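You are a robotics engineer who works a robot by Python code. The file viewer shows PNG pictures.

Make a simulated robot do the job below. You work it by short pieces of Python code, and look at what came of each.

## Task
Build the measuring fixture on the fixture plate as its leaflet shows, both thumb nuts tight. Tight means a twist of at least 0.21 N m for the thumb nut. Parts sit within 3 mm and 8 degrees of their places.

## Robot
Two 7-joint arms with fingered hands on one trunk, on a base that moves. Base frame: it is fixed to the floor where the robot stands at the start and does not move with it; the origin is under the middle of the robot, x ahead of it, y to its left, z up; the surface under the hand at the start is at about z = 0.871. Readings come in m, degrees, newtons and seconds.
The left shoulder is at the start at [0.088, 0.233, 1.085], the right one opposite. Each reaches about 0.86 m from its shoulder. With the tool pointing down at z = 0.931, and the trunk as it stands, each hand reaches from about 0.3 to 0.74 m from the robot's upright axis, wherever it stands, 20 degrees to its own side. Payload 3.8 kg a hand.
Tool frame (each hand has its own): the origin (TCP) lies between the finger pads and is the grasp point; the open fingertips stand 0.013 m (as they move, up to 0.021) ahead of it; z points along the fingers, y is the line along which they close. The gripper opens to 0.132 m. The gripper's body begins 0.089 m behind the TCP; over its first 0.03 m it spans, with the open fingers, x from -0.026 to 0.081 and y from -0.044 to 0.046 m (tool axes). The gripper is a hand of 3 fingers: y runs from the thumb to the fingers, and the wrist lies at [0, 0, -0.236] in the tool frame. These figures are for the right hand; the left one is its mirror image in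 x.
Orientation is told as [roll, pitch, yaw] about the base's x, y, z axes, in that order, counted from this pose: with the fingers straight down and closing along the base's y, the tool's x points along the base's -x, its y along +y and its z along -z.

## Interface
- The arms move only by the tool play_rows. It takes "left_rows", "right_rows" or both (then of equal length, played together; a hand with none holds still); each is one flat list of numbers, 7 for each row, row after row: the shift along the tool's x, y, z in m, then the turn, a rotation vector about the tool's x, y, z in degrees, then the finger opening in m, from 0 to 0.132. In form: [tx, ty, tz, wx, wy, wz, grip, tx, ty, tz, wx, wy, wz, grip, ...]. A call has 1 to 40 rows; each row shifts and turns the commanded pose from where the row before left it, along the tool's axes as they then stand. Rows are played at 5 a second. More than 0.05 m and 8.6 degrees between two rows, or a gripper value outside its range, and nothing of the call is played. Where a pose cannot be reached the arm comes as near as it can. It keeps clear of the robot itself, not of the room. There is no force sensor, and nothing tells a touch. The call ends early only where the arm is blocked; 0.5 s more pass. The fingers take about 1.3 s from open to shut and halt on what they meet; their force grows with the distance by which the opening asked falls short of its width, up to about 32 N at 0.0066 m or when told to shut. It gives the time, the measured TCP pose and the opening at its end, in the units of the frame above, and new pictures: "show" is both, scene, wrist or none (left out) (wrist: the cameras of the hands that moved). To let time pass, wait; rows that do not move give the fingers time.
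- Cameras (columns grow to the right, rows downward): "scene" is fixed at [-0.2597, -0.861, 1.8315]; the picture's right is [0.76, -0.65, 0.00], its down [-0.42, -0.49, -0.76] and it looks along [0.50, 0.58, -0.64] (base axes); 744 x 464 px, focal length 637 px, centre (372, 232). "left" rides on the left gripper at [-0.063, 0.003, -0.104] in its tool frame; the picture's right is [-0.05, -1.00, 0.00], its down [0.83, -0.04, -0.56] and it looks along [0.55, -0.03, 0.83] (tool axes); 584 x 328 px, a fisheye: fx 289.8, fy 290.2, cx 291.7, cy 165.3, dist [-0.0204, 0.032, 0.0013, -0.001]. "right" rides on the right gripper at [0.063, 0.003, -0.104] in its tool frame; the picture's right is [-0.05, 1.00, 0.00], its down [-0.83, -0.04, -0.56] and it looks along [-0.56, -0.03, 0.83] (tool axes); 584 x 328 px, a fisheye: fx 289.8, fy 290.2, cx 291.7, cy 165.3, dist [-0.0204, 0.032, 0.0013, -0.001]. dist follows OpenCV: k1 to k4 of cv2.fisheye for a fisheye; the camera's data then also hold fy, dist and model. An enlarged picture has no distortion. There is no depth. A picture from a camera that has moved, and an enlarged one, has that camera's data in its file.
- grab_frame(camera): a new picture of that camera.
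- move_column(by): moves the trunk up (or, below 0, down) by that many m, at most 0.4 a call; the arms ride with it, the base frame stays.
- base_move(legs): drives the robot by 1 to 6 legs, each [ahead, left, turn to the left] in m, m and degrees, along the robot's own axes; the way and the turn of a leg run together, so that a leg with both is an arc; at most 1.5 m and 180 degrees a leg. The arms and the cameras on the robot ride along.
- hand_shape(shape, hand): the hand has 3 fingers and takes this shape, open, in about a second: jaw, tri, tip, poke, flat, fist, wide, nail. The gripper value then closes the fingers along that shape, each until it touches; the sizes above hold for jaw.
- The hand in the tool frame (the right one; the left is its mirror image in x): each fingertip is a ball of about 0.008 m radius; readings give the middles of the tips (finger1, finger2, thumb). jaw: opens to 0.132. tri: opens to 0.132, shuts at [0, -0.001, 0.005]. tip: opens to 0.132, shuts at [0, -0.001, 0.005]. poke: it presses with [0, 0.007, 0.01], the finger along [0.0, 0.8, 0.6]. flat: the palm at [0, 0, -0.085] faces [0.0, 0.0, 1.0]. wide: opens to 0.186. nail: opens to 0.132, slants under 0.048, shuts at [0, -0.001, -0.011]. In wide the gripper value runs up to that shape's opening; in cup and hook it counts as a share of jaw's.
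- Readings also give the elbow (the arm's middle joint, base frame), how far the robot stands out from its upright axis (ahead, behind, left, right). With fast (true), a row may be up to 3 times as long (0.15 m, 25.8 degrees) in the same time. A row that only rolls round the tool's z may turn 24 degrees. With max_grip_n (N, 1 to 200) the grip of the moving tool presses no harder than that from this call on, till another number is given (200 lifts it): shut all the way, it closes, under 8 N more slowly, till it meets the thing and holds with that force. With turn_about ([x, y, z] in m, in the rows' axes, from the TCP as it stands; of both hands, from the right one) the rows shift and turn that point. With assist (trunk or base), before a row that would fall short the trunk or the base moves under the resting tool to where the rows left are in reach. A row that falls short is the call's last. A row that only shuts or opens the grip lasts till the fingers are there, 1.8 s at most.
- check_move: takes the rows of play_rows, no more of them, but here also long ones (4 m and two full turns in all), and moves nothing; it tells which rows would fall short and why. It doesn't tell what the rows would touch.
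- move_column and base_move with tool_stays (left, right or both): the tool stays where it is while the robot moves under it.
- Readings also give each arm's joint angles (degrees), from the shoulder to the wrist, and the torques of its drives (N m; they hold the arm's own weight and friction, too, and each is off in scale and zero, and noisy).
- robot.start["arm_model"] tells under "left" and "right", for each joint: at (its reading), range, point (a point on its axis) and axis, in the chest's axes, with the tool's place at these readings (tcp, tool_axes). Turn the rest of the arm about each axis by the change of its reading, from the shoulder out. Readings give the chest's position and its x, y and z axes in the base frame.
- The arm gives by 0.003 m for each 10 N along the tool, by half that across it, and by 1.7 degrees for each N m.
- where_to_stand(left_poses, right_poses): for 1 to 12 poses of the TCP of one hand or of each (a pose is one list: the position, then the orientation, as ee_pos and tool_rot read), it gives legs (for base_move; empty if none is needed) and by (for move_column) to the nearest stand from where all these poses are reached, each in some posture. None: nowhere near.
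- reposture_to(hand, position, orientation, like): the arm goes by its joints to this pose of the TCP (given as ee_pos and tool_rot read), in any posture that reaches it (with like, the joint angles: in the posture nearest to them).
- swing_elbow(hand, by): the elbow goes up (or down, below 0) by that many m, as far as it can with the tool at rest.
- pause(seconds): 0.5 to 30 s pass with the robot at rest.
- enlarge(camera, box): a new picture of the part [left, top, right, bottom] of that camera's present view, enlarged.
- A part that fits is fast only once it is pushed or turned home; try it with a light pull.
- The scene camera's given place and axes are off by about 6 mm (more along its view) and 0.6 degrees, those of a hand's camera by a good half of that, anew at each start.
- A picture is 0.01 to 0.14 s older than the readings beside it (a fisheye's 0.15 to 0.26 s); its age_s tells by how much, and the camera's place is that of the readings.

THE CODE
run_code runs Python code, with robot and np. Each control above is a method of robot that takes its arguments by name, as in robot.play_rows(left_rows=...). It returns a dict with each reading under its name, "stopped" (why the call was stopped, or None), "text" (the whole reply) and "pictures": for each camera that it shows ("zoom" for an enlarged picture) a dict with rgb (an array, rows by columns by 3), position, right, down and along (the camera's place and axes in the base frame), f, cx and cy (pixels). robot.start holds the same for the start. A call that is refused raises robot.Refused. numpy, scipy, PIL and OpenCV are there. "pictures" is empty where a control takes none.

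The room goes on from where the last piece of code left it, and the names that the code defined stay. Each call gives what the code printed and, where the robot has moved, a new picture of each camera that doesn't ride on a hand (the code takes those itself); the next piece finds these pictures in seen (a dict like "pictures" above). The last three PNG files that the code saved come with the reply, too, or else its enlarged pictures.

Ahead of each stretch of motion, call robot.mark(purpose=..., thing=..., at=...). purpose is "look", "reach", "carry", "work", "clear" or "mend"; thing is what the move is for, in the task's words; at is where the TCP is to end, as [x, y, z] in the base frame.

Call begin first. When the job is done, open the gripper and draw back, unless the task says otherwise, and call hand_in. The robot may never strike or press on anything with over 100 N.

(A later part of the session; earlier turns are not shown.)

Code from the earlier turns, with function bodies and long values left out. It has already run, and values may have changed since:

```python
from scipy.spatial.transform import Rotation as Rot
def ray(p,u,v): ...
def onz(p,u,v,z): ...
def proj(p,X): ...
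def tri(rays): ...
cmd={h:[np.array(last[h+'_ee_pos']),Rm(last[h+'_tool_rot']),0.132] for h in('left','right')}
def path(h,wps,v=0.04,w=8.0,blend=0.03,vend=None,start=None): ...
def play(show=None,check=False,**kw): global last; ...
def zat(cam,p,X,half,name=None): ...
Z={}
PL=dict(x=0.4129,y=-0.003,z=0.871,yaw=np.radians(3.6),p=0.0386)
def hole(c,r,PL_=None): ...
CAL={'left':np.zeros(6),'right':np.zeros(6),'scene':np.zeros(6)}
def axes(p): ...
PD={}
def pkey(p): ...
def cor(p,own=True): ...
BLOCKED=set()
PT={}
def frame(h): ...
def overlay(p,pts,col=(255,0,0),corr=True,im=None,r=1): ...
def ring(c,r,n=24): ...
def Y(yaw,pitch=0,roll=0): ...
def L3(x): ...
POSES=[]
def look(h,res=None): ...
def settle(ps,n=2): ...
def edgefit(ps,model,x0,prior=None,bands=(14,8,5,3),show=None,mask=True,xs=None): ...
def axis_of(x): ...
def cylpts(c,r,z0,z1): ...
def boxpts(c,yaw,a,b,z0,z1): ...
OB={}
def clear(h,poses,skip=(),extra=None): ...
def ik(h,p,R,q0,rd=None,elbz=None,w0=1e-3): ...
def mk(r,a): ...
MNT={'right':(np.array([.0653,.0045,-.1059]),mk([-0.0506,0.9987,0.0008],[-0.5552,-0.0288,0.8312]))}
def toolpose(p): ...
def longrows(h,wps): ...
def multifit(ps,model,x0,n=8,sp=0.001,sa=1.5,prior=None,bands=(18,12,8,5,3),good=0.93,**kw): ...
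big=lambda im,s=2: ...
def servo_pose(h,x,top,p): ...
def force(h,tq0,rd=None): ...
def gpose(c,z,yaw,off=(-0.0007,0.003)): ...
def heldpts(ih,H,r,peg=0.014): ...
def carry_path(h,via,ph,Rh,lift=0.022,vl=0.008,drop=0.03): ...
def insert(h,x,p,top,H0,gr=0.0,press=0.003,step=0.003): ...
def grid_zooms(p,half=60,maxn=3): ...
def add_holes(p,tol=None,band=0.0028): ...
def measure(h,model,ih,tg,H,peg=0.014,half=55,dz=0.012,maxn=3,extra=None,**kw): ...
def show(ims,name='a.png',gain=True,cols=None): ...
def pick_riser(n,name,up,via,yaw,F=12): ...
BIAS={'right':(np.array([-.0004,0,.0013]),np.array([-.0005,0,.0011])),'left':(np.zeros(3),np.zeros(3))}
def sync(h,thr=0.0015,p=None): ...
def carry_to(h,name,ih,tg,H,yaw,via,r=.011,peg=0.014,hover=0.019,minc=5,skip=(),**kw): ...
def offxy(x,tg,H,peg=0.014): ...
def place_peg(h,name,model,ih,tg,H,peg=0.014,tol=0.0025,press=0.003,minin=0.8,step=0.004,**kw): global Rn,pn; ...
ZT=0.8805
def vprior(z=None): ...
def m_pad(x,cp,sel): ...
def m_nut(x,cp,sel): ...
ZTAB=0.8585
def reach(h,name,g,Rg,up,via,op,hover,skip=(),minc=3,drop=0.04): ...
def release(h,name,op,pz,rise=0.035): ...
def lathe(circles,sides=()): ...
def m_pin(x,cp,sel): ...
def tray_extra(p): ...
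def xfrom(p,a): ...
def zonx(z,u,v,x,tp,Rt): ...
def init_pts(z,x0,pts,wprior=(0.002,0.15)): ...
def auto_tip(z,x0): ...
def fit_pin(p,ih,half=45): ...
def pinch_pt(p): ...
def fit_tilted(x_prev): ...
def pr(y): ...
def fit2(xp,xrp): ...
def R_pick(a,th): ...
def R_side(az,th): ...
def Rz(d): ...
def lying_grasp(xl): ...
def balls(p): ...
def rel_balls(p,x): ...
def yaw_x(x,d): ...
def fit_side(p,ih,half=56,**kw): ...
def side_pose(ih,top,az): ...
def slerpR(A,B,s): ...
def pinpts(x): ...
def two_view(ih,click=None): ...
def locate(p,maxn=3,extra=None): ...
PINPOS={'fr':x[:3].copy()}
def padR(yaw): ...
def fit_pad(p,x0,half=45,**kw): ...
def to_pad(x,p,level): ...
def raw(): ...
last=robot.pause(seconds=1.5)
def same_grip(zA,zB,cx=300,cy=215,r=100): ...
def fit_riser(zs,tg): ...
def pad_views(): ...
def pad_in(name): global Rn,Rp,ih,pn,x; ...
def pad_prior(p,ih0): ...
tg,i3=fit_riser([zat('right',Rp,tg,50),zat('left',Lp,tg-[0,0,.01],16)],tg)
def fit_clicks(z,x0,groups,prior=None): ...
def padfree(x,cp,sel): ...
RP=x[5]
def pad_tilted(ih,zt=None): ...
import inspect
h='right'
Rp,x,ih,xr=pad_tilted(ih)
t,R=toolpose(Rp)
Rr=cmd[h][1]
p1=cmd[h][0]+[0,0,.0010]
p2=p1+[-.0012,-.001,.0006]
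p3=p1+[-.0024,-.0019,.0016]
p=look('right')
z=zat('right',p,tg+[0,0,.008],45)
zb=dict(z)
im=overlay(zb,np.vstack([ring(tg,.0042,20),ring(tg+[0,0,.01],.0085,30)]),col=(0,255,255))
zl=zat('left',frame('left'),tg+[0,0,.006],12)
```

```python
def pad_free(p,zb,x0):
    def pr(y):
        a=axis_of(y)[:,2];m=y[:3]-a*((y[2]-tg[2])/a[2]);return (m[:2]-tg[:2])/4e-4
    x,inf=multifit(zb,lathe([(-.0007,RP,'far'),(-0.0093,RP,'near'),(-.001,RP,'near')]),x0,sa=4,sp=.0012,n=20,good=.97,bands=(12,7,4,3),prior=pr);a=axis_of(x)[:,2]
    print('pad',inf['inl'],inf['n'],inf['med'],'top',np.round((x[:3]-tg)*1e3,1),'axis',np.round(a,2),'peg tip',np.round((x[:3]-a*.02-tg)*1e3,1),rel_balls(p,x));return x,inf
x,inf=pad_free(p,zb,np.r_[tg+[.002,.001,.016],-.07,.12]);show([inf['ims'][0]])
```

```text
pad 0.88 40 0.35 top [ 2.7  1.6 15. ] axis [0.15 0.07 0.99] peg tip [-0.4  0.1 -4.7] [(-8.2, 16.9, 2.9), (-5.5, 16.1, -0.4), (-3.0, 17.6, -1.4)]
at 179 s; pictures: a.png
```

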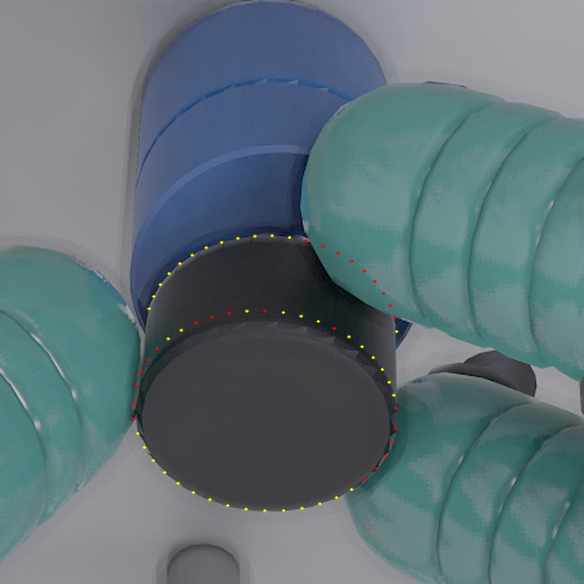

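```python
p1=cmd[h][0]+[-.001,-.0004,0];p2=p1+[-.001,-.0003,0]
play(right=settle([(p1,Rr,0.0155),(p2,Rr,0.0155)],2))
def padlook(x0):
    global p,zb,x,inf
    p=look('right');locate(p);z=zat('right',p,tg+[0,0,.008],45);zb=dict(z);zb['rgb']=np.clip(255*(z['rgb']/255.)**0.55,0,255).astype(np.uint8)
    x,inf=pad_free(p,zb,x0)
    im=overlay(zb,ring(tg+[0,0,.01],.0085,30),col=(0,255,255),im=inf['ims'][0])
    zl=zat('left',frame('left'),tg+[0,0,.006],12);show([im,zl]);print(np.round((balls(p)-tg)*1e3,1))
padlook(np.r_[tg+[.001,.0005,.012],-.03,.05])
```

```text
right t 179.5 pos [0.4171, 0.0319, 0.9325] err mm [ 0.7 -0.1  1.8] rot [1.2, -0.4, 58.4] open 0.0155 q [89.3, 27.2, -68.7, 92.6, -95.4, 92.2, 114.0]
pad 0.79 43 0.6 top [-0.4  0.1  9.1] axis [-0.02 -0.    1.  ] peg tip [ -0.    0.1 -10.9] [(1.6, 17.6, -0.3), (0.8, 15.8, -0.1), (2.1, 17.7, 0.2)]
[[-16.8  -6.1  10.4]
 [ -5.6  15.    9.9]
 [ 13.7 -10.6  11.4]]
at 180 s; pictures: scene, a.png
```

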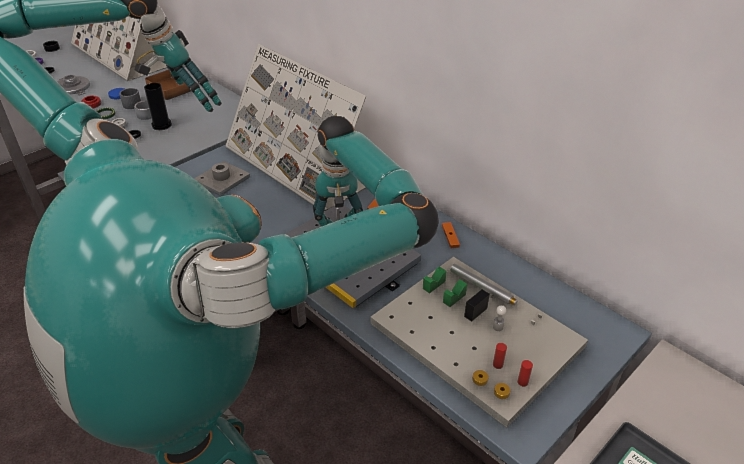

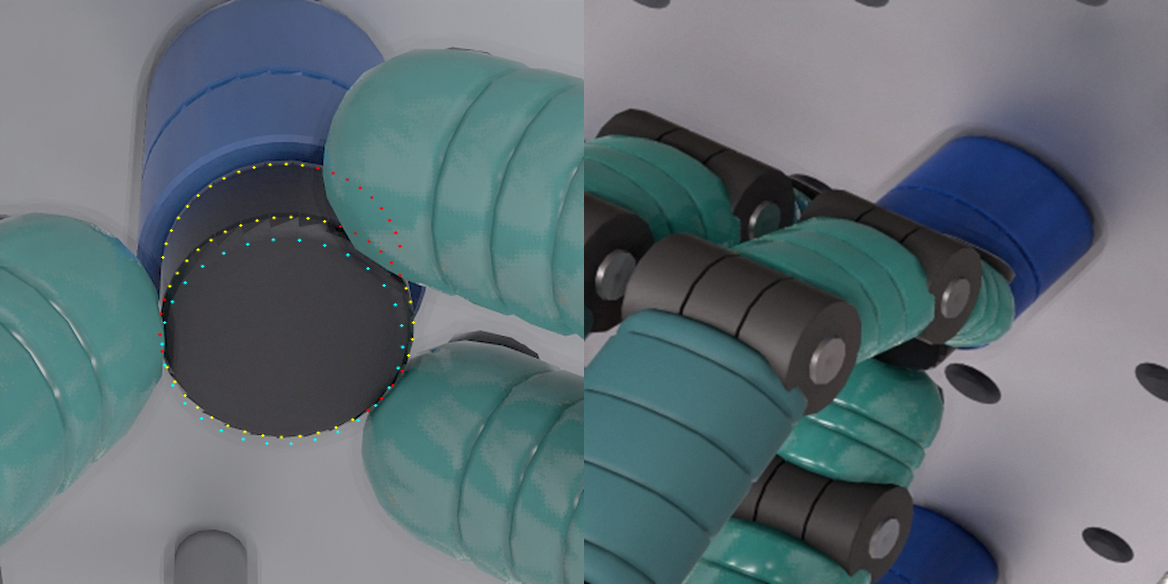

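```python
OB['pad2']=cylpts(tg,.009,tg[2],tg[2]+.01)
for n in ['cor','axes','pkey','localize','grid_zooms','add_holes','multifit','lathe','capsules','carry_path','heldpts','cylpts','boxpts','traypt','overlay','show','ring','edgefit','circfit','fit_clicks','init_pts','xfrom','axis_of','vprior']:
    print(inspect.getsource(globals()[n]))
print(CAL,MNT,BIAS)
print(list(Z.keys()));print(list(OB.keys()));print(PT,BLOCKED,PINPOS)
```

```text
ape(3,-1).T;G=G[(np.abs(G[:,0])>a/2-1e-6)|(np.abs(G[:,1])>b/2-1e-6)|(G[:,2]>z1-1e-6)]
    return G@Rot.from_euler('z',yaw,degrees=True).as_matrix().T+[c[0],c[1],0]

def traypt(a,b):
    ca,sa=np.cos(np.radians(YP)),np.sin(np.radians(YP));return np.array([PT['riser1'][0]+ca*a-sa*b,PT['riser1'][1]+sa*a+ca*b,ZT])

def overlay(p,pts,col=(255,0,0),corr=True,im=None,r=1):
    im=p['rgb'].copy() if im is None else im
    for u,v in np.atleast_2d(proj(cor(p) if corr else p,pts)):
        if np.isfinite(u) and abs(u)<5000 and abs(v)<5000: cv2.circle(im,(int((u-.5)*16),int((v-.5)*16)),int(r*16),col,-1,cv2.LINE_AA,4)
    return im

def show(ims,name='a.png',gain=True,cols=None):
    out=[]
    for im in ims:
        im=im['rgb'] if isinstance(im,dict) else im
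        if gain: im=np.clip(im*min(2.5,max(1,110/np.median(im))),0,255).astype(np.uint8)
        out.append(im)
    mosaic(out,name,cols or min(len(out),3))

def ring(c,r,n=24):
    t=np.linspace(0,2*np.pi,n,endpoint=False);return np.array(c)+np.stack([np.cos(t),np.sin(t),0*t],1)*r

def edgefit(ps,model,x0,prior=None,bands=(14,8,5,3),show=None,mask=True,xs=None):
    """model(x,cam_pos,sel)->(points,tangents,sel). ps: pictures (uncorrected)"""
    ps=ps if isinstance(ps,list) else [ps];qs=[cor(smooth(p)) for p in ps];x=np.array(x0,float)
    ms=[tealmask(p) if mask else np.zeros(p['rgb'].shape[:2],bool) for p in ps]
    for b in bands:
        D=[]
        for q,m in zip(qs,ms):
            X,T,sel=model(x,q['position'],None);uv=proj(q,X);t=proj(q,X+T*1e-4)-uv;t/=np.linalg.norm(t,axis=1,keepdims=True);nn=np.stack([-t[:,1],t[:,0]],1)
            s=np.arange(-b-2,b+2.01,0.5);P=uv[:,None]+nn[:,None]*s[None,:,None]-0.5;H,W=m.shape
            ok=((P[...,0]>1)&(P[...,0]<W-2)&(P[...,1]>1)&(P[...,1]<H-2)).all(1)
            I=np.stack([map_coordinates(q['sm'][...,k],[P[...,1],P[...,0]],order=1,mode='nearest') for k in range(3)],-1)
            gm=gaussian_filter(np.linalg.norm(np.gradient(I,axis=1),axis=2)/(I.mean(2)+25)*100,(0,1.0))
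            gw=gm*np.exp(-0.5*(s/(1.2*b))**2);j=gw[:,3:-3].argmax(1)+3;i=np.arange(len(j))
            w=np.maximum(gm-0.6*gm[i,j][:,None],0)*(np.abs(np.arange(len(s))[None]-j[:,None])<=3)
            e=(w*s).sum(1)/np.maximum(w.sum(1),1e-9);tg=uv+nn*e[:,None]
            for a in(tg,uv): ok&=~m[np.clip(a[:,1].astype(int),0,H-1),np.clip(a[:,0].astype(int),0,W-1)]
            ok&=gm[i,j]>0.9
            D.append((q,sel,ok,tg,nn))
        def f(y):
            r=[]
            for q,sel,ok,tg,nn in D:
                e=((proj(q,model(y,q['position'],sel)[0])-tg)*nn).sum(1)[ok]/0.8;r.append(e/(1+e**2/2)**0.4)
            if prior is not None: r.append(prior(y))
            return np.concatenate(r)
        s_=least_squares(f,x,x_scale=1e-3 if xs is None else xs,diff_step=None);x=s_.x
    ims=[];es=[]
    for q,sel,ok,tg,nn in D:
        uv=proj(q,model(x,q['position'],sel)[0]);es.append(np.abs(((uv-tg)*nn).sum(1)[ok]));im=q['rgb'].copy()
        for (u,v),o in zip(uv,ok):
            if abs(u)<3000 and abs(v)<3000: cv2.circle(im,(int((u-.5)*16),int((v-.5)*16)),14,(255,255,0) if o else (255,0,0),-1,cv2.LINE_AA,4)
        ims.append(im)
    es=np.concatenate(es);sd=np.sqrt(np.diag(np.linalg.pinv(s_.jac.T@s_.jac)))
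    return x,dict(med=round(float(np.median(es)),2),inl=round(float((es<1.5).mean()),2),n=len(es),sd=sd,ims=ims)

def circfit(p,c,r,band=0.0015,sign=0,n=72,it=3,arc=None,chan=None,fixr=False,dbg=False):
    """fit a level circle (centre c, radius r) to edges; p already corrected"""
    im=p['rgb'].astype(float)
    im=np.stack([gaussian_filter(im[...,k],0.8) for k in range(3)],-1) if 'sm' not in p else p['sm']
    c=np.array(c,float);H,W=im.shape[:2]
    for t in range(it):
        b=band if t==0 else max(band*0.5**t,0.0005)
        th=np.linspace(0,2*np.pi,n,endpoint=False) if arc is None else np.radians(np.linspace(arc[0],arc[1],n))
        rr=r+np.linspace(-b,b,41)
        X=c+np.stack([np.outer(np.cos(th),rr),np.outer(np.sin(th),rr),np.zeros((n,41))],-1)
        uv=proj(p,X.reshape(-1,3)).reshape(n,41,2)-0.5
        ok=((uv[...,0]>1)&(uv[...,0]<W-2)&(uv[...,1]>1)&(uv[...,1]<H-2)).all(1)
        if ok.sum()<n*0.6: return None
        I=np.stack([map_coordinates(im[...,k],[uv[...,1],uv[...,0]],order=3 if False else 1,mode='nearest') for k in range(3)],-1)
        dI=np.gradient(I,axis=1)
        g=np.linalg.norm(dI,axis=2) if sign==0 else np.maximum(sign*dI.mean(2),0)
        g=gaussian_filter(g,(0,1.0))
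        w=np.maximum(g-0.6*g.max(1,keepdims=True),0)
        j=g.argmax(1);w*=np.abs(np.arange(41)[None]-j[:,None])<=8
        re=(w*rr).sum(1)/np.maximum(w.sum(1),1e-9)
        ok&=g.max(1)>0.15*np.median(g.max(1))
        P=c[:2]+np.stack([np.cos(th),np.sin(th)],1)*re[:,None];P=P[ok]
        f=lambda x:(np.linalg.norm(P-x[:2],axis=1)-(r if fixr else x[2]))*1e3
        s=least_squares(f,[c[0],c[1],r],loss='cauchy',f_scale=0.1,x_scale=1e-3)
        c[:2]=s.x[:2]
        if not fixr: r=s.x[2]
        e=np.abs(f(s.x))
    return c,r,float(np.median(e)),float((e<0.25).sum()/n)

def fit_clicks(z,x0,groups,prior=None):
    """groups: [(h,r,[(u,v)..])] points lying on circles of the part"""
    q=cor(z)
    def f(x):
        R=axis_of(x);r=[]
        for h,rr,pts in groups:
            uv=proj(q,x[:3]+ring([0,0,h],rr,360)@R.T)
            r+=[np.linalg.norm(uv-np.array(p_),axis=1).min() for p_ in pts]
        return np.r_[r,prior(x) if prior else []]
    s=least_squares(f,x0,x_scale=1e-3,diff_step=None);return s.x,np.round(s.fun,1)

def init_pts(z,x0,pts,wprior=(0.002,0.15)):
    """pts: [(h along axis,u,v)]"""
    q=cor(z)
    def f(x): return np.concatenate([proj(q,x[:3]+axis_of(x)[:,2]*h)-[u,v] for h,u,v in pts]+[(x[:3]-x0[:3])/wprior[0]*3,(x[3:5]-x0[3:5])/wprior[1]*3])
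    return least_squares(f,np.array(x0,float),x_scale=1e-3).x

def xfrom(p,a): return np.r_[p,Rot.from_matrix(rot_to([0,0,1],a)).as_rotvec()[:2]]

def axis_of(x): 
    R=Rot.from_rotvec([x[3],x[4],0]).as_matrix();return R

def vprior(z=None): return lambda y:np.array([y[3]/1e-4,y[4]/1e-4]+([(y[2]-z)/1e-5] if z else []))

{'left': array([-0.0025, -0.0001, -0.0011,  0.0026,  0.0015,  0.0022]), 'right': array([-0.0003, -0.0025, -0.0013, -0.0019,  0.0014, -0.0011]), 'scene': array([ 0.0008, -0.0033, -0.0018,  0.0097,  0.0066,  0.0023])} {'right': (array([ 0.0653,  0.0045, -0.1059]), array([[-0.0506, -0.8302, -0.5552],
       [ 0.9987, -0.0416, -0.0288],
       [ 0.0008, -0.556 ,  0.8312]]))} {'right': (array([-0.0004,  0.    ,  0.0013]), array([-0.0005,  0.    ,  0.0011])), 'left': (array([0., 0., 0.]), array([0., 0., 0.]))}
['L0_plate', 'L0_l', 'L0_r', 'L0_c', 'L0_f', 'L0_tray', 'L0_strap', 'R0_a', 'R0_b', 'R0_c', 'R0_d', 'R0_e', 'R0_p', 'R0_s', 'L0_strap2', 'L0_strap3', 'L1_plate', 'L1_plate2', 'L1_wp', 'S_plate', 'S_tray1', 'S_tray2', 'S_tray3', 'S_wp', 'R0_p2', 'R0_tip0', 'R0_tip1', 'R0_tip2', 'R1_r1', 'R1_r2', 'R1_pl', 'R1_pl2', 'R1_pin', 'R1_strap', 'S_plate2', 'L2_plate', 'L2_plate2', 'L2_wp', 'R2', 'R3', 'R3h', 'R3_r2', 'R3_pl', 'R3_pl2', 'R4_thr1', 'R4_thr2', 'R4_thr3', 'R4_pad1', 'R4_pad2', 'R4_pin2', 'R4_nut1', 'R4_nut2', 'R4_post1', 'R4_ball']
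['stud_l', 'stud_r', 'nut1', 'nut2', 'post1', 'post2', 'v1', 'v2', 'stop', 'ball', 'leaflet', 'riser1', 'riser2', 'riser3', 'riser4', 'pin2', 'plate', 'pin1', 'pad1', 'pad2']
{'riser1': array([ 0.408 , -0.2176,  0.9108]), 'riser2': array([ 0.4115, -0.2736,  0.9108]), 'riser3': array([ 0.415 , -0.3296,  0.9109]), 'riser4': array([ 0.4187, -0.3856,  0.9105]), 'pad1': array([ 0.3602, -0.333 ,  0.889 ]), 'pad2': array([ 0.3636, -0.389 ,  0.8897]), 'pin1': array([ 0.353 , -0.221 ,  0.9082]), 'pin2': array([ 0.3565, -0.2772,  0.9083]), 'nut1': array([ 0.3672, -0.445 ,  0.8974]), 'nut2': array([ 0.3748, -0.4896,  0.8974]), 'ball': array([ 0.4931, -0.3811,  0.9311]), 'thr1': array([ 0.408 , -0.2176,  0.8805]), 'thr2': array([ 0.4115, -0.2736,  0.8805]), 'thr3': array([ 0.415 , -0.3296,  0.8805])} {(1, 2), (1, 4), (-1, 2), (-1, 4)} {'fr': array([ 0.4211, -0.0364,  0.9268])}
at 180 s; pictures: none, as the robot has not moved
```

```python
pl=look('left');print(locate(pl),cmd['left'][0],last['left_ee_pos'],last['left_tool_rot'])
print(proj(pl,np.array([.359,.453,.87])))
zs=zat('scene',frame('scene'),np.array([.359,.453,.87]),45)
show([pl['rgb'],Z['L2_wp'],zs],cols=3)
```

```text
(45, 0.33, array([ 1.2, -0.2, -0.6]), array([ 0.03,  0.  , -0.07])) [0.2966 0.3746 1.1672] [0.2956, 0.3744, 1.17] [-0.1, 20.1, -180.0]
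[350.8772  13.7452]
at 180 s; pictures: none, as the robot has not moved
```

```python
zl=zat('left',pl,np.array([.359,.453,.87]),80)
show([pl['rgb'],zl,Z['L2_wp']],cols=2);show([zs],'b.png')
```

```text
at 180 s; pictures: a.png, b.png
```

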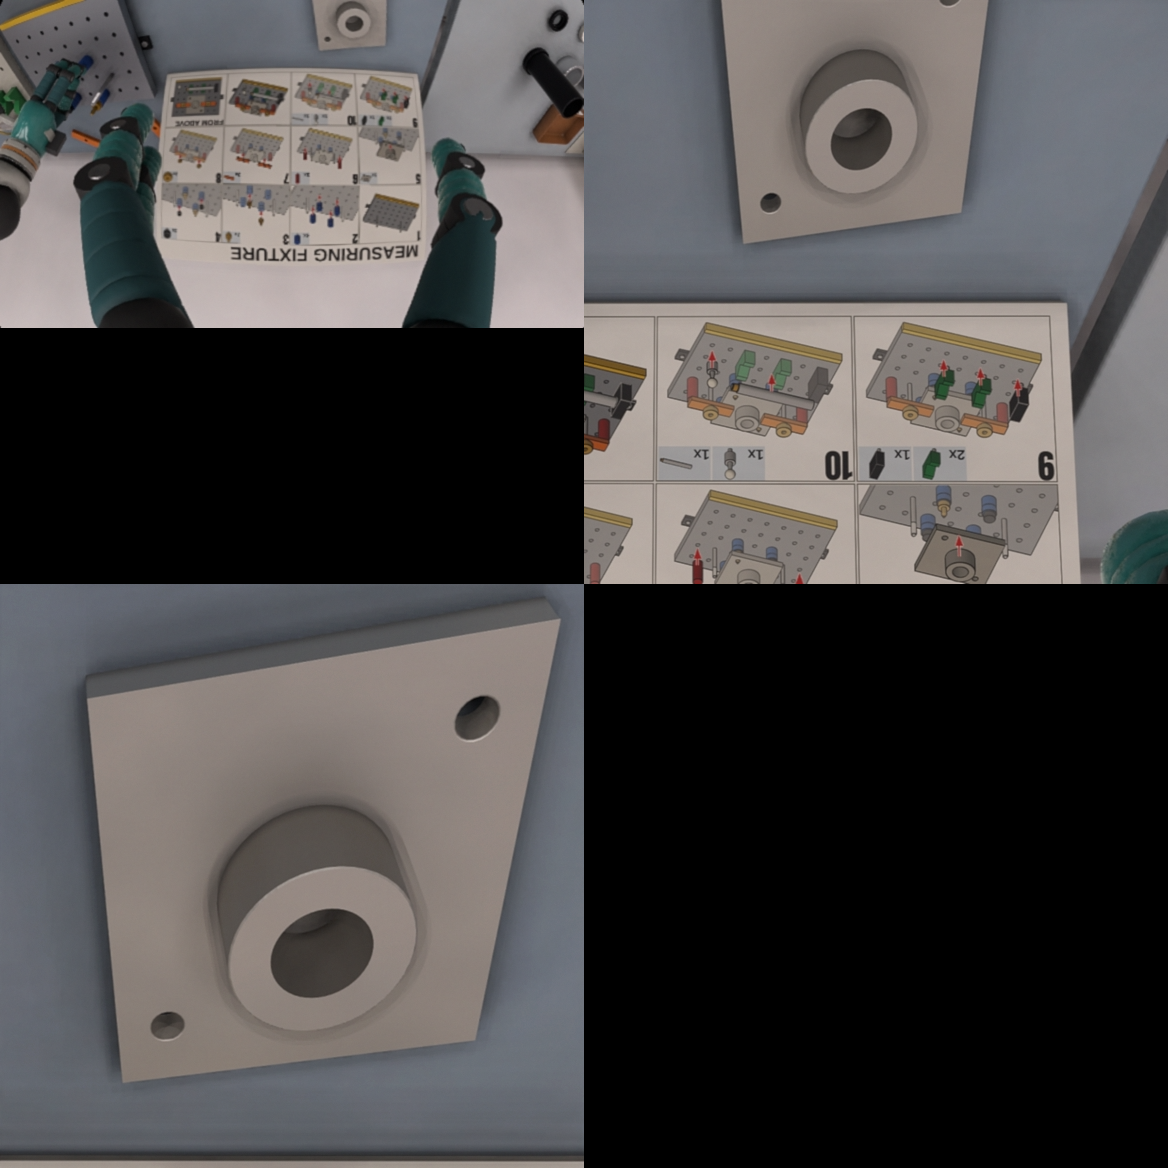

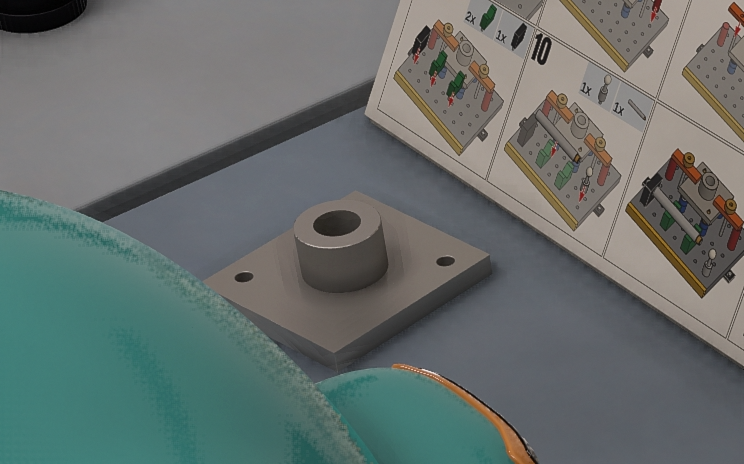

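```python
def R6(x): return Rot.from_rotvec([x[3],x[4],0]).as_matrix()@Rot.from_euler('z',x[5]).as_matrix()
def seg(a,b,n):
    a=np.array(a,float);b=np.array(b,float);t=np.linspace(0,1,n+2)[1:-1,None];return a+(b-a)*t,np.tile((b-a)/np.linalg.norm(b-a),(n,1))
def circ(c,r,t): return np.array(c)+np.stack([r*np.cos(t),r*np.sin(t),0*t],1),np.stack([-np.sin(t),np.cos(t),0*t],1)
WS=dict(a=.100,b=.108,t=.012,hx=.036,hy=.036,rh=.0043,rb=.022,hb=.025,ri=.012)
def wp_model(free=(),bottom=True):
    def model(x,cp,sel):
        S=dict(WS);S.update({k:x[6+i] for i,k in enumerate(free)});R=R6(x);c=R.T@(cp-x[:3]);P=[]
        a,b=S['a']/2,S['b']/2;C=[(a,b),(-a,b),(-a,-b),(a,-b)];first=sel is None
        if first: sel=dict(c=c.copy())
        c0=sel['c']
        for i in range(4):
            p,q=C[i],C[(i+1)%4];P.append(seg([*p,0],[*q,0],16));m=(np.array(p)+q)/2
            if bottom and (c0[:2]-m)@m/np.linalg.norm(m)>0.3*c0[2]: P.append(seg([*p,-S['t']],[*q,-S['t']],10))
        t=np.linspace(0,2*np.pi,32,endpoint=False)
        for s in(1,-1): P.append(circ([s*S['hx'],s*S['hy'],0],S['rh'],t))
        P.append(circ([0,0,S['hb']],S['rb'],np.linspace(0,2*np.pi,48,endpoint=False)));P.append(circ([0,0,S['hb']],S['ri'],t))
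        d=np.hypot(*c0[:2]);a0=np.arctan2(c0[1],c0[0])
        if d>0.035: P.append(circ([0,0,0],S['rb'],a0+np.linspace(-1,1,16)*np.arccos(WS['rb']/d)*.9))
        X=np.vstack([p[0] for p in P]);T=np.vstack([p[1] for p in P])
        if first:
            s=np.linspace(0.02,1,20)[None,:,None];Q=X[:,None]+(c0-X)[:,None]*(s*np.clip((WS['hb']-X[:,2])/(c0[2]-X[:,2]),0,1)[:,None,None])
            sel['ok']=~((np.hypot(Q[...,0],Q[...,1])<WS['rb']+.001).any(1)&(X[:,2]<.001)&(np.hypot(X[:,0],X[:,1])>WS['rb']+.003))
        return X[sel['ok']]@R.T+x[:3],T[sel['ok']]@R.T,sel
    return model
Z['L2_wp'].setdefault('cam','left')
x0=np.r_[.359,.4535,.8705,0,0,np.radians(102)]
xw,inf=edgefit([Z['L2_wp']],wp_model(),x0,prior=lambda y:np.r_[y[3]/1e-4,y[4]/1e-4,(y[2]-.8705)/1e-4],bands=(18,12,8,5,3));print(xw,inf['inl'],inf['med'])
fr=list(WS);xw2,inf=edgefit([Z['L2_wp']],wp_model(fr),np.r_[xw,[WS[k] for k in fr]],prior=lambda y:np.r_[y[3]/2e-3,y[4]/2e-3,(y[9]-.036)/1e-5,(y[10]-.036)/1e-5],bands=(12,8,5,3));print(xw2[:5],np.degrees(xw2[5]),dict(zip(fr,np.round(xw2[6:]*1e3,2))),inf['inl'],inf['med'])
show(inf['ims']+[overlay(zs,wp_model(fr)(xw2,zs['position'],None)[0])])
```

```text
[ 0.3588  0.4532  0.8707  0.     -0.      1.7848] 0.61 1.35
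[ 0.3583  0.453   0.8712  0.0003 -0.0006] 102.26829761168871 {'a': np.float64(100.08), 'b': np.float64(108.04), 't': np.float64(10.04), 'hx': np.float64(36.0), 'hy': np.float64(36.0), 'rh': np.float64(4.64), 'rb': np.float64(21.87), 'hb': np.float64(27.77), 'ri': np.float64(11.88)} 1.0 0.23
at 180 s; pictures: a.png
```

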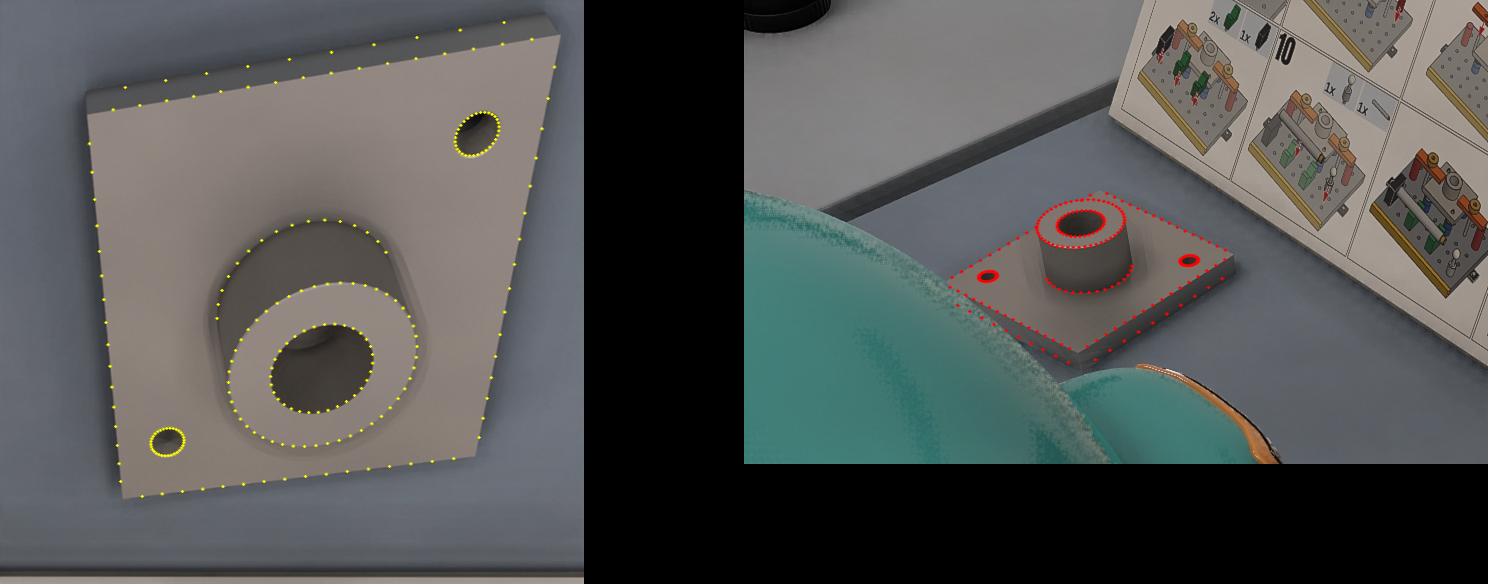

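```python
WS.update(rh=.00464,hb=.0278,rb=.0219,ri=.0119,t=.011)
ms=[];As=[];done=set()
for o in POSES:
    if o['h']=='left' and pkey(o['p']) not in done:
        done.add(pkey(o['p']));q=cor(o['p']);t,R=o['cmd'];ms.append(R.T@(q['position']-t));As.append(R.T@axes(q));print(pkey(o['p']) in PD,np.round(ms[-1]*1e3,1),np.round(o['rd'][1].T@(q['position']-o['rd'][0])*1e3,1),np.round(As[-1][:,2],4))
MNT['left']=(np.mean(ms,0),Rot.from_matrix(As).mean().as_matrix());print(MNT['left'])
cw=np.array([.3585,.4531,.8708]);yw=102.27
OB['wp']=np.vstack([boxpts(cw,yw,.1,.108,ZTAB,cw[2]),cylpts(cw,.022,cw[2],cw[2]+.028)])
gw,Rw=gpose(cw,cw[2]+.019,147.3,off=(0,.001));cf=(hole(-1,4)+hole(1,2))/2;print(cf)
pf,Rf=gpose(cf,PL['z']+.052+.019,147.3+81.3,off=(0,.001))
print(robot.check_move(left_rows=longrows('left',[(gw+[0,0,.08],Rw),(gw,Rw),(gw+[0,0,.1],Rw),(np.array([.36,.2,1.04]),Y(190)),(pf+[0,0,.06],Rf),(pf,Rf)]))['text'])
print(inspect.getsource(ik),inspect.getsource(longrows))
```

```text
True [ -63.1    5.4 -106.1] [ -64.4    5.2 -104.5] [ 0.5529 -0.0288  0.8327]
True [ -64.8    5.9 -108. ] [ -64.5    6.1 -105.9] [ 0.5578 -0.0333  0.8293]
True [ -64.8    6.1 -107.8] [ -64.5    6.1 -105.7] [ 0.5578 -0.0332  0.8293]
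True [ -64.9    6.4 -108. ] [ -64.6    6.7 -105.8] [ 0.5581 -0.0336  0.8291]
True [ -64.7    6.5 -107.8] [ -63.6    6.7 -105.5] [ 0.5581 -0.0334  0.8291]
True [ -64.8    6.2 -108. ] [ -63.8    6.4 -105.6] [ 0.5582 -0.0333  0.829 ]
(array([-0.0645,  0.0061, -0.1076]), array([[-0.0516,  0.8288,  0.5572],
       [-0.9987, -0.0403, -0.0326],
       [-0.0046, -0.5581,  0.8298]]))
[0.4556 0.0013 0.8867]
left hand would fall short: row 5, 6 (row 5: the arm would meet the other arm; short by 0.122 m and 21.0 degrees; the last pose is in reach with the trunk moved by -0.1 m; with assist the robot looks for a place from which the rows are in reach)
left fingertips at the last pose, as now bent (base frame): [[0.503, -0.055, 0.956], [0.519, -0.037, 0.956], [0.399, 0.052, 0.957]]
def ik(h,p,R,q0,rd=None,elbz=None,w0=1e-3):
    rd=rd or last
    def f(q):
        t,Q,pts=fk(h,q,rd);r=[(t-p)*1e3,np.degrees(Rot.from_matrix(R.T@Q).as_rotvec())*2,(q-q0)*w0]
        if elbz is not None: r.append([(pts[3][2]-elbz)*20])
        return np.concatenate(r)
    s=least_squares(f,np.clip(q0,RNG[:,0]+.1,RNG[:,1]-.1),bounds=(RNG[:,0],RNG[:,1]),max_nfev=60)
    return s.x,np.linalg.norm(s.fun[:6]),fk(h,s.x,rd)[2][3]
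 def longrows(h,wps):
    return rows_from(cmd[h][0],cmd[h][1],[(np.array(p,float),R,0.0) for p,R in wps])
at 180 s; pictures: scene
```

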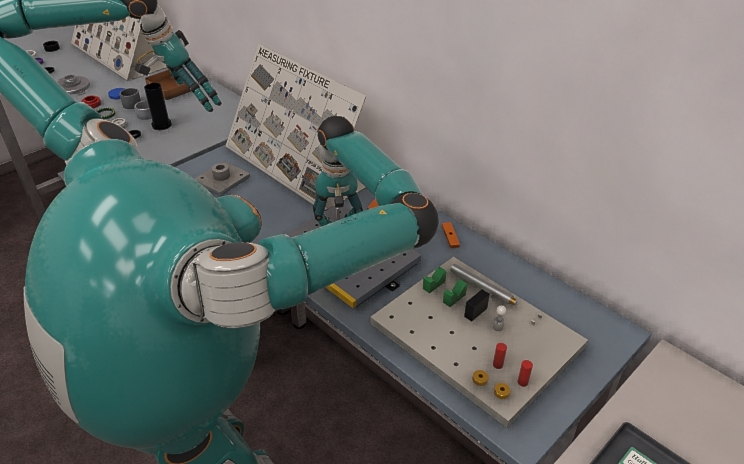

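```python
h='right'
p1c=np.array([.4224,-.4416,ZT+.052]);g,Rg=gpose(p1c,p1c[2]-.008,93.6)
p0=cmd[h][0]
ps=[(p0+[0,0,.003],cmd[h][1],.026)]
ps+=path(h,[(p0+[0,0,.05],None,.04,.025),(np.array([.40,-.03,1.02]),Y(66),.04),(g+[0,0,.075],Rg,.04),(g+[0,0,.04],Rg,.04,.02)],start=ps[-1])
print(len(ps),clear(h,ps[2:]+[(g,Rg,.04)],skip=('post1',)),play(check=True,right=ps+path(h,[(g,Rg,None)],start=ps[-1]))[:80])
robot.mark(purpose='clear',thing='black pad',at=L3(ps[3][0]));
```

```text
18 (21.1, 'nut1', 16) every row is in reach
right fingertips at the last pose, as now bent (base frame
at 180 s; pictures: scene
```

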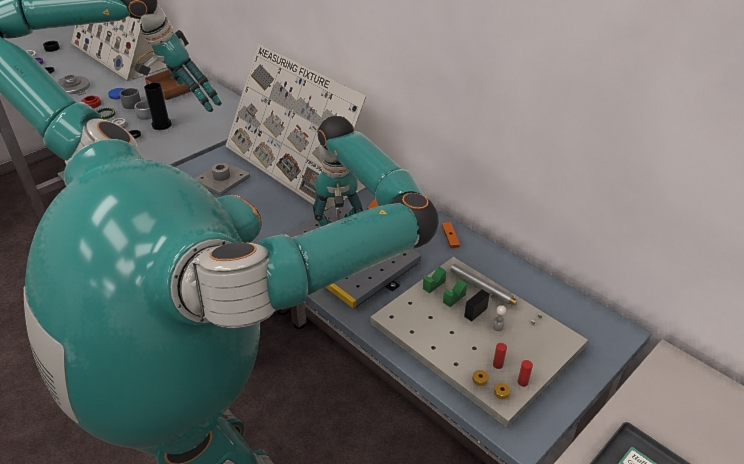

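```python
play(right=ps[:1])
robot.mark(purpose='reach',thing='red post',at=L3(g));play(right=settle(ps[1:]))
pl=look('left');locate(pl);zl=zat('left',pl,cf+[0,0,.04],60)
im=overlay(zl,np.vstack([ring(hole(c,r)+[0,0,.04],.009,20) for c,r in((-1,2),(1,4),(-1,4),(1,2))]),col=(0,255,255))
pr=look('right');show([im,pr['rgb']])
print(robot.check_move(left_rows=longrows('left',[(gw+[0,0,.08],Rw),(gw,Rw),(gw+[0,0,.1],Rw),(np.array([.36,.2,1.04]),Y(190)),(pf+[0,0,.06],Rf),(pf,Rf)]))['text'])
```

```text
right t 180.2 pos [0.4153, 0.0335, 0.9351] err mm [-1.1  1.5  1.4] rot [1.2, -0.4, 58.4] open 0.0258 q [89.5, 27.2, -68.5, 92.7, -95.1, 92.4, 114.2]
right t 184.1 pos [0.4222, -0.4407, 0.9663] err mm [-3.2  1.4  1.8] rot [-0.5, -0.2, 93.3] open 0.0392 q [60.8, 91.2, -51.7, 100.3, -83.8, 85.6, 21.9]
every row is in reach
left fingertips at the last pose, as now bent (base frame): [[0.503, -0.055, 0.956], [0.519, -0.037, 0.956], [0.399, 0.052, 0.957]]
at 184 s; pictures: scene, a.png
```

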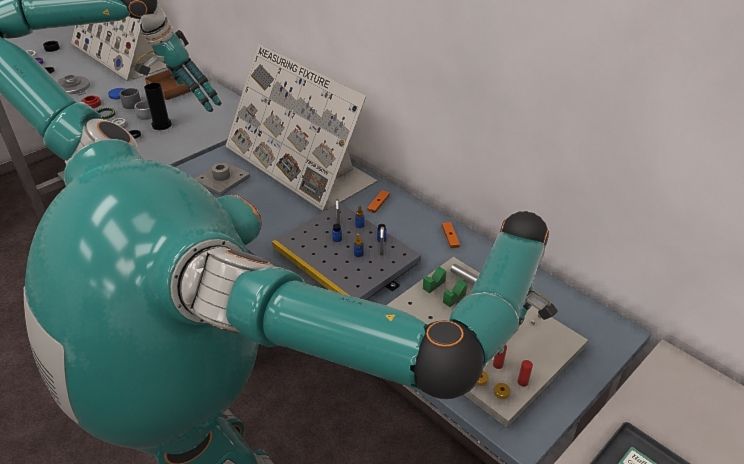

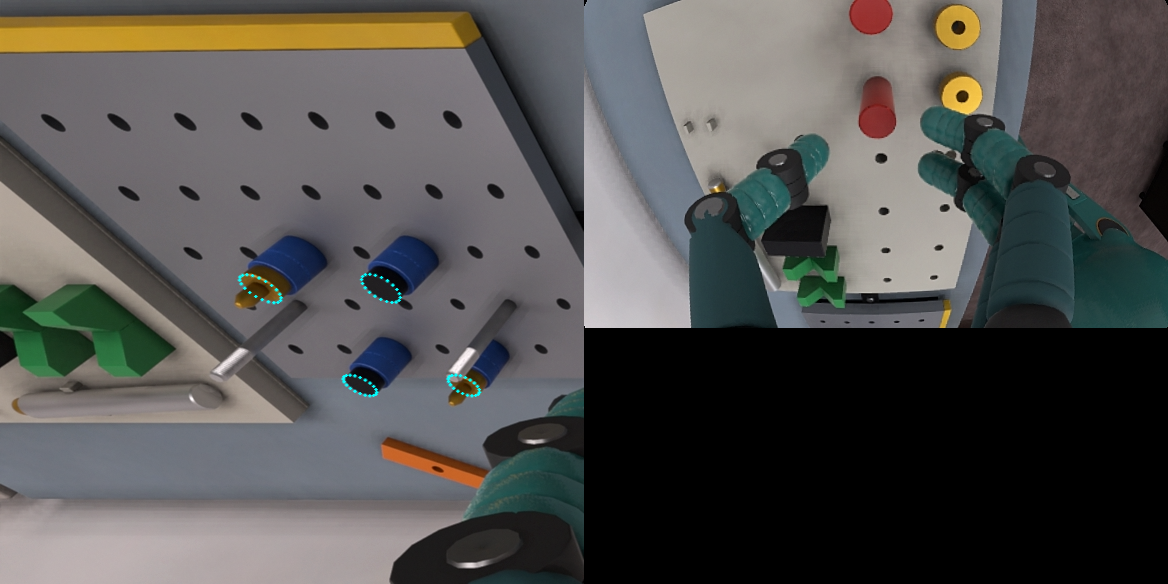

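```python
ps_=frame('scene')
Z['S3_plate']=zat('scene',ps_,cf+[0,0,.03],50);Z['S3_sl']=zat('scene',ps_,np.array([.58,.07,.865]),35);Z['S3_sr']=zat('scene',ps_,np.array([.62,-.12,.865]),35)
Z['L3_sr']=zat('left',pl,np.array([.62,-.12,.865]),30);Z['L3_pins']=zat('left',pl,cf+[0,0,.04],40)
print(add_holes(Z['S3_plate']))
show([Z['S3_sl'],Z['S3_sr'],Z['S3_plate'],Z['L3_sr']],cols=2)
```

```text
(22, 4.12)
at 184 s; pictures: a.png
```

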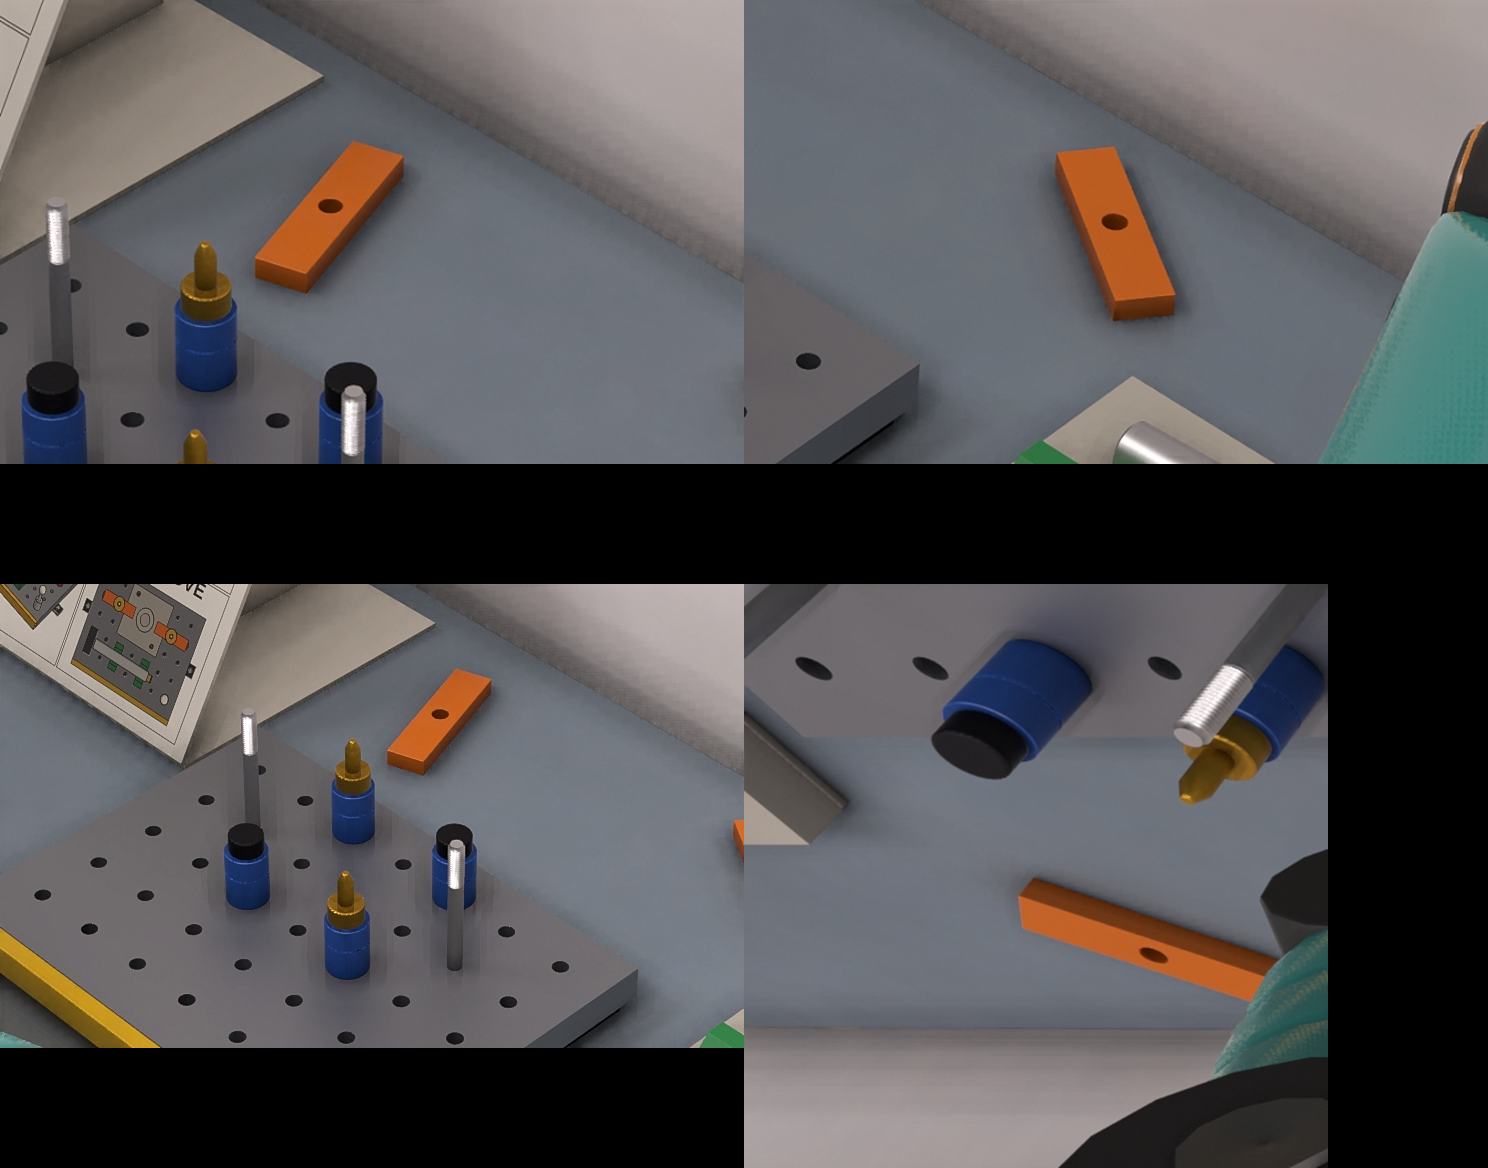

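```python
SS=dict(a=.024,b=.090,t=.010,rh=.0046,hy=0.)
def box_model(S0,free=(),hole_=True,bottom=True,vert=False):
    def model(x,cp,sel):
        S=dict(S0);S.update({k:x[6+i] for i,k in enumerate(free)});R=R6(x);c=R.T@(cp-x[:3]);P=[]
        a,b=S['a']/2,S['b']/2;C=[(a,b),(-a,b),(-a,-b),(a,-b)]
        if sel is None:
            sel=[]
            for i in range(4):
                m=(np.array(C[i])+C[(i+1)%4])/2;sel.append((c[:2]-m)@m/np.linalg.norm(m)>0.12*c[2])
        for i in range(4):
            p,q=C[i],C[(i+1)%4];n=8 if i%2==0 else 20;P.append(seg([*p,0],[*q,0],n))
            if bottom and sel[i]: P.append(seg([*p,-S['t']],[*q,-S['t']],n//2))
            if vert and sel[i]!=sel[i-1]: P.append(seg([*p,0],[*p,-S['t']],8))
        if hole_: P.append(circ([0,S['hy'],0],S['rh'],np.linspace(0,2*np.pi,28,endpoint=False)))
        return np.vstack([p[0] for p in P])@R.T+x[:3],np.vstack([p[1] for p in P])@R.T,sel
    return model
ST={}
for nm,z,cs,hc in (('sl',Z['S3_sl'],[(353,142),(404,156),(307,275),(255,260)],(330,205)),('sr',Z['S3_sr'],[(312,153),(371,147),(430,293),(369,299)],(371,221))):
    q=cor(z);C=np.array([onz(q,u,v,ZTAB+.010) for u,v in cs]);d=(C[0]+C[1]-C[2]-C[3])/2;print(C.mean(0),np.linalg.norm(d),np.linalg.norm(C[0]-C[1]),onz(q,*hc,ZTAB+.01))
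    x0=np.r_[C.mean(0),0,0,np.arctan2(d[1],d[0])-np.pi/2];fr=list(SS)
    pics=[z]+([Z['L3_sr']] if nm=='sr' else [])
    xs_,inf=edgefit(pics,box_model(SS,fr),np.r_[x0,.022,np.linalg.norm(d),.01,.0046,0],prior=lambda y:np.r_[y[3]/1e-4,y[4]/1e-4,(y[2]-y[8]-ZTAB)/(5e-4)],bands=(8,5,3));print(nm,xs_[:3],np.degrees(xs_[5]),np.round(xs_[6:]*1e3,2),inf['inl'],inf['med']);ST[nm]=xs_;ST[nm+'_im']=inf['ims']
show(ST['sl_im']+ST['sr_im']+[Z['L3_pins']],cols=2)
```

```text
[0.6051 0.1035 0.8685] 0.08458386702735644 0.021713796334044282 [0.6059 0.1047 0.8685]
sl [0.6061 0.1048 0.8677] -68.00899493925475 [22.17 84.43  9.23  4.48  0.17] 1.0 0.07
[ 0.6474 -0.1066  0.8685] 0.08275631928636494 0.02218413132510906 [ 0.6479 -0.1066  0.8685]
sr [ 0.6474 -0.1071  0.8685] -31.71055358698969 [21.97 84.    9.53  4.44  0.02] 1.0 0.1
at 184 s; pictures: a.png
```

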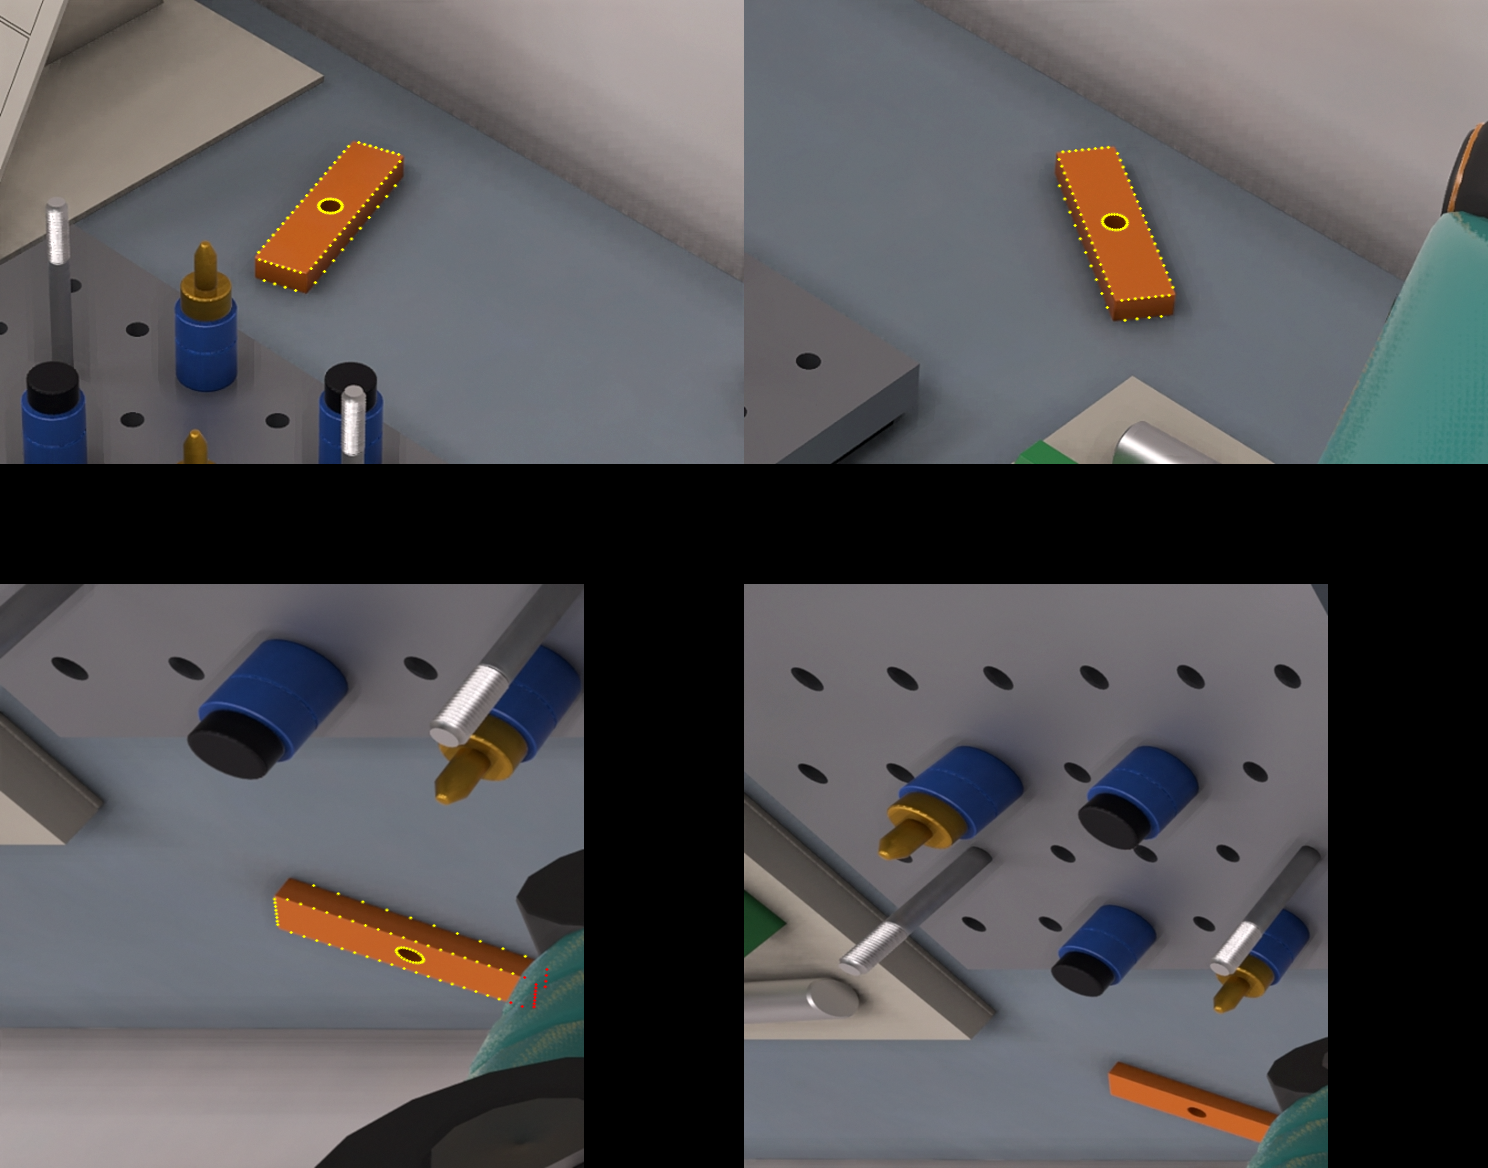

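```python
SS.update(a=.022,b=.084,t=.0097,rh=.00445)
def ry(z,u,v): return ray(cor(z),u,v)
TIP=lathe([(0,.0018,'all'),(-.006,.0039,'near')],[(-.017,-.007,.0039),])
for nm,g_,rs in(('bl',(-1,4),[ry(Z['S3_sl'],206,244),ry(Z['L3_sr'],445,213)]),('fr',(1,2),[ry(Z['S3_sl'],195,433),ry(Z['L3_pins'],141,270)])):
    X,e=tri(rs);print(nm,np.round((X-hole(*g_))*1e3,1),np.round(np.array(e)*1e3,2));PINPOS[nm+'_tip']=X
for nm,g_,rs in(('l',(-2,3),[ry(Z['S3_sl'],57,203),ry(Z['L3_sr'],444,154)]),('r',(2,3),[ry(Z['S3_sl'],353,391),ry(Z['L3_pins'],107,385)])):
    X,e=tri(rs);print(nm,np.round((X-hole(*g_))*1e3,1),np.round(np.array(e)*1e3,2))
for z,pts in((Z['S3_sl'],[(260,0),(500,140),(740,282)]),(Z['S3_sr'],[(175,0),(420,140),(660,280)]),(Z['L3_sr'],[(10,444),(470,443)])):
    print([np.round(onz(cor(z),u,v,ZTAB)[:2],3) for u,v in pts])
h='left';ps=path(h,[(gw+[0,0,.09],Rw,.066),(gw+[0,0,.035],Rw,.066,.02)])
print(len(ps),clear(h,ps+[(gw,Rw,.066)],skip=('wp',)),clear(h,ps+[(gw,Rw,.066)]),play(check=True,left=ps)[:50])
```

```text
bl [ 0.7  0.6 57.3] [0.5 0.5]
fr [-0.9  0.7 57.6] [0.37 0.37]
l [-0.  -0.4 76.1] [0.09 0.09]
r [-0.1  0.3 76. ] [0.1 0.1]
[array([0.686, 0.239]), array([0.694, 0.103]), array([ 0.7  , -0.023])]
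[array([0.697, 0.043]), array([ 0.705, -0.078]), array([ 0.711, -0.189])]
[array([ 0.719, -0.326]), array([ 0.705, -0.123])]
10 (33.4, 'leaflet', 10) (6.1, 'wp', 10) every row is in reach
left fingertips at the last
at 184 s; pictures: scene
```

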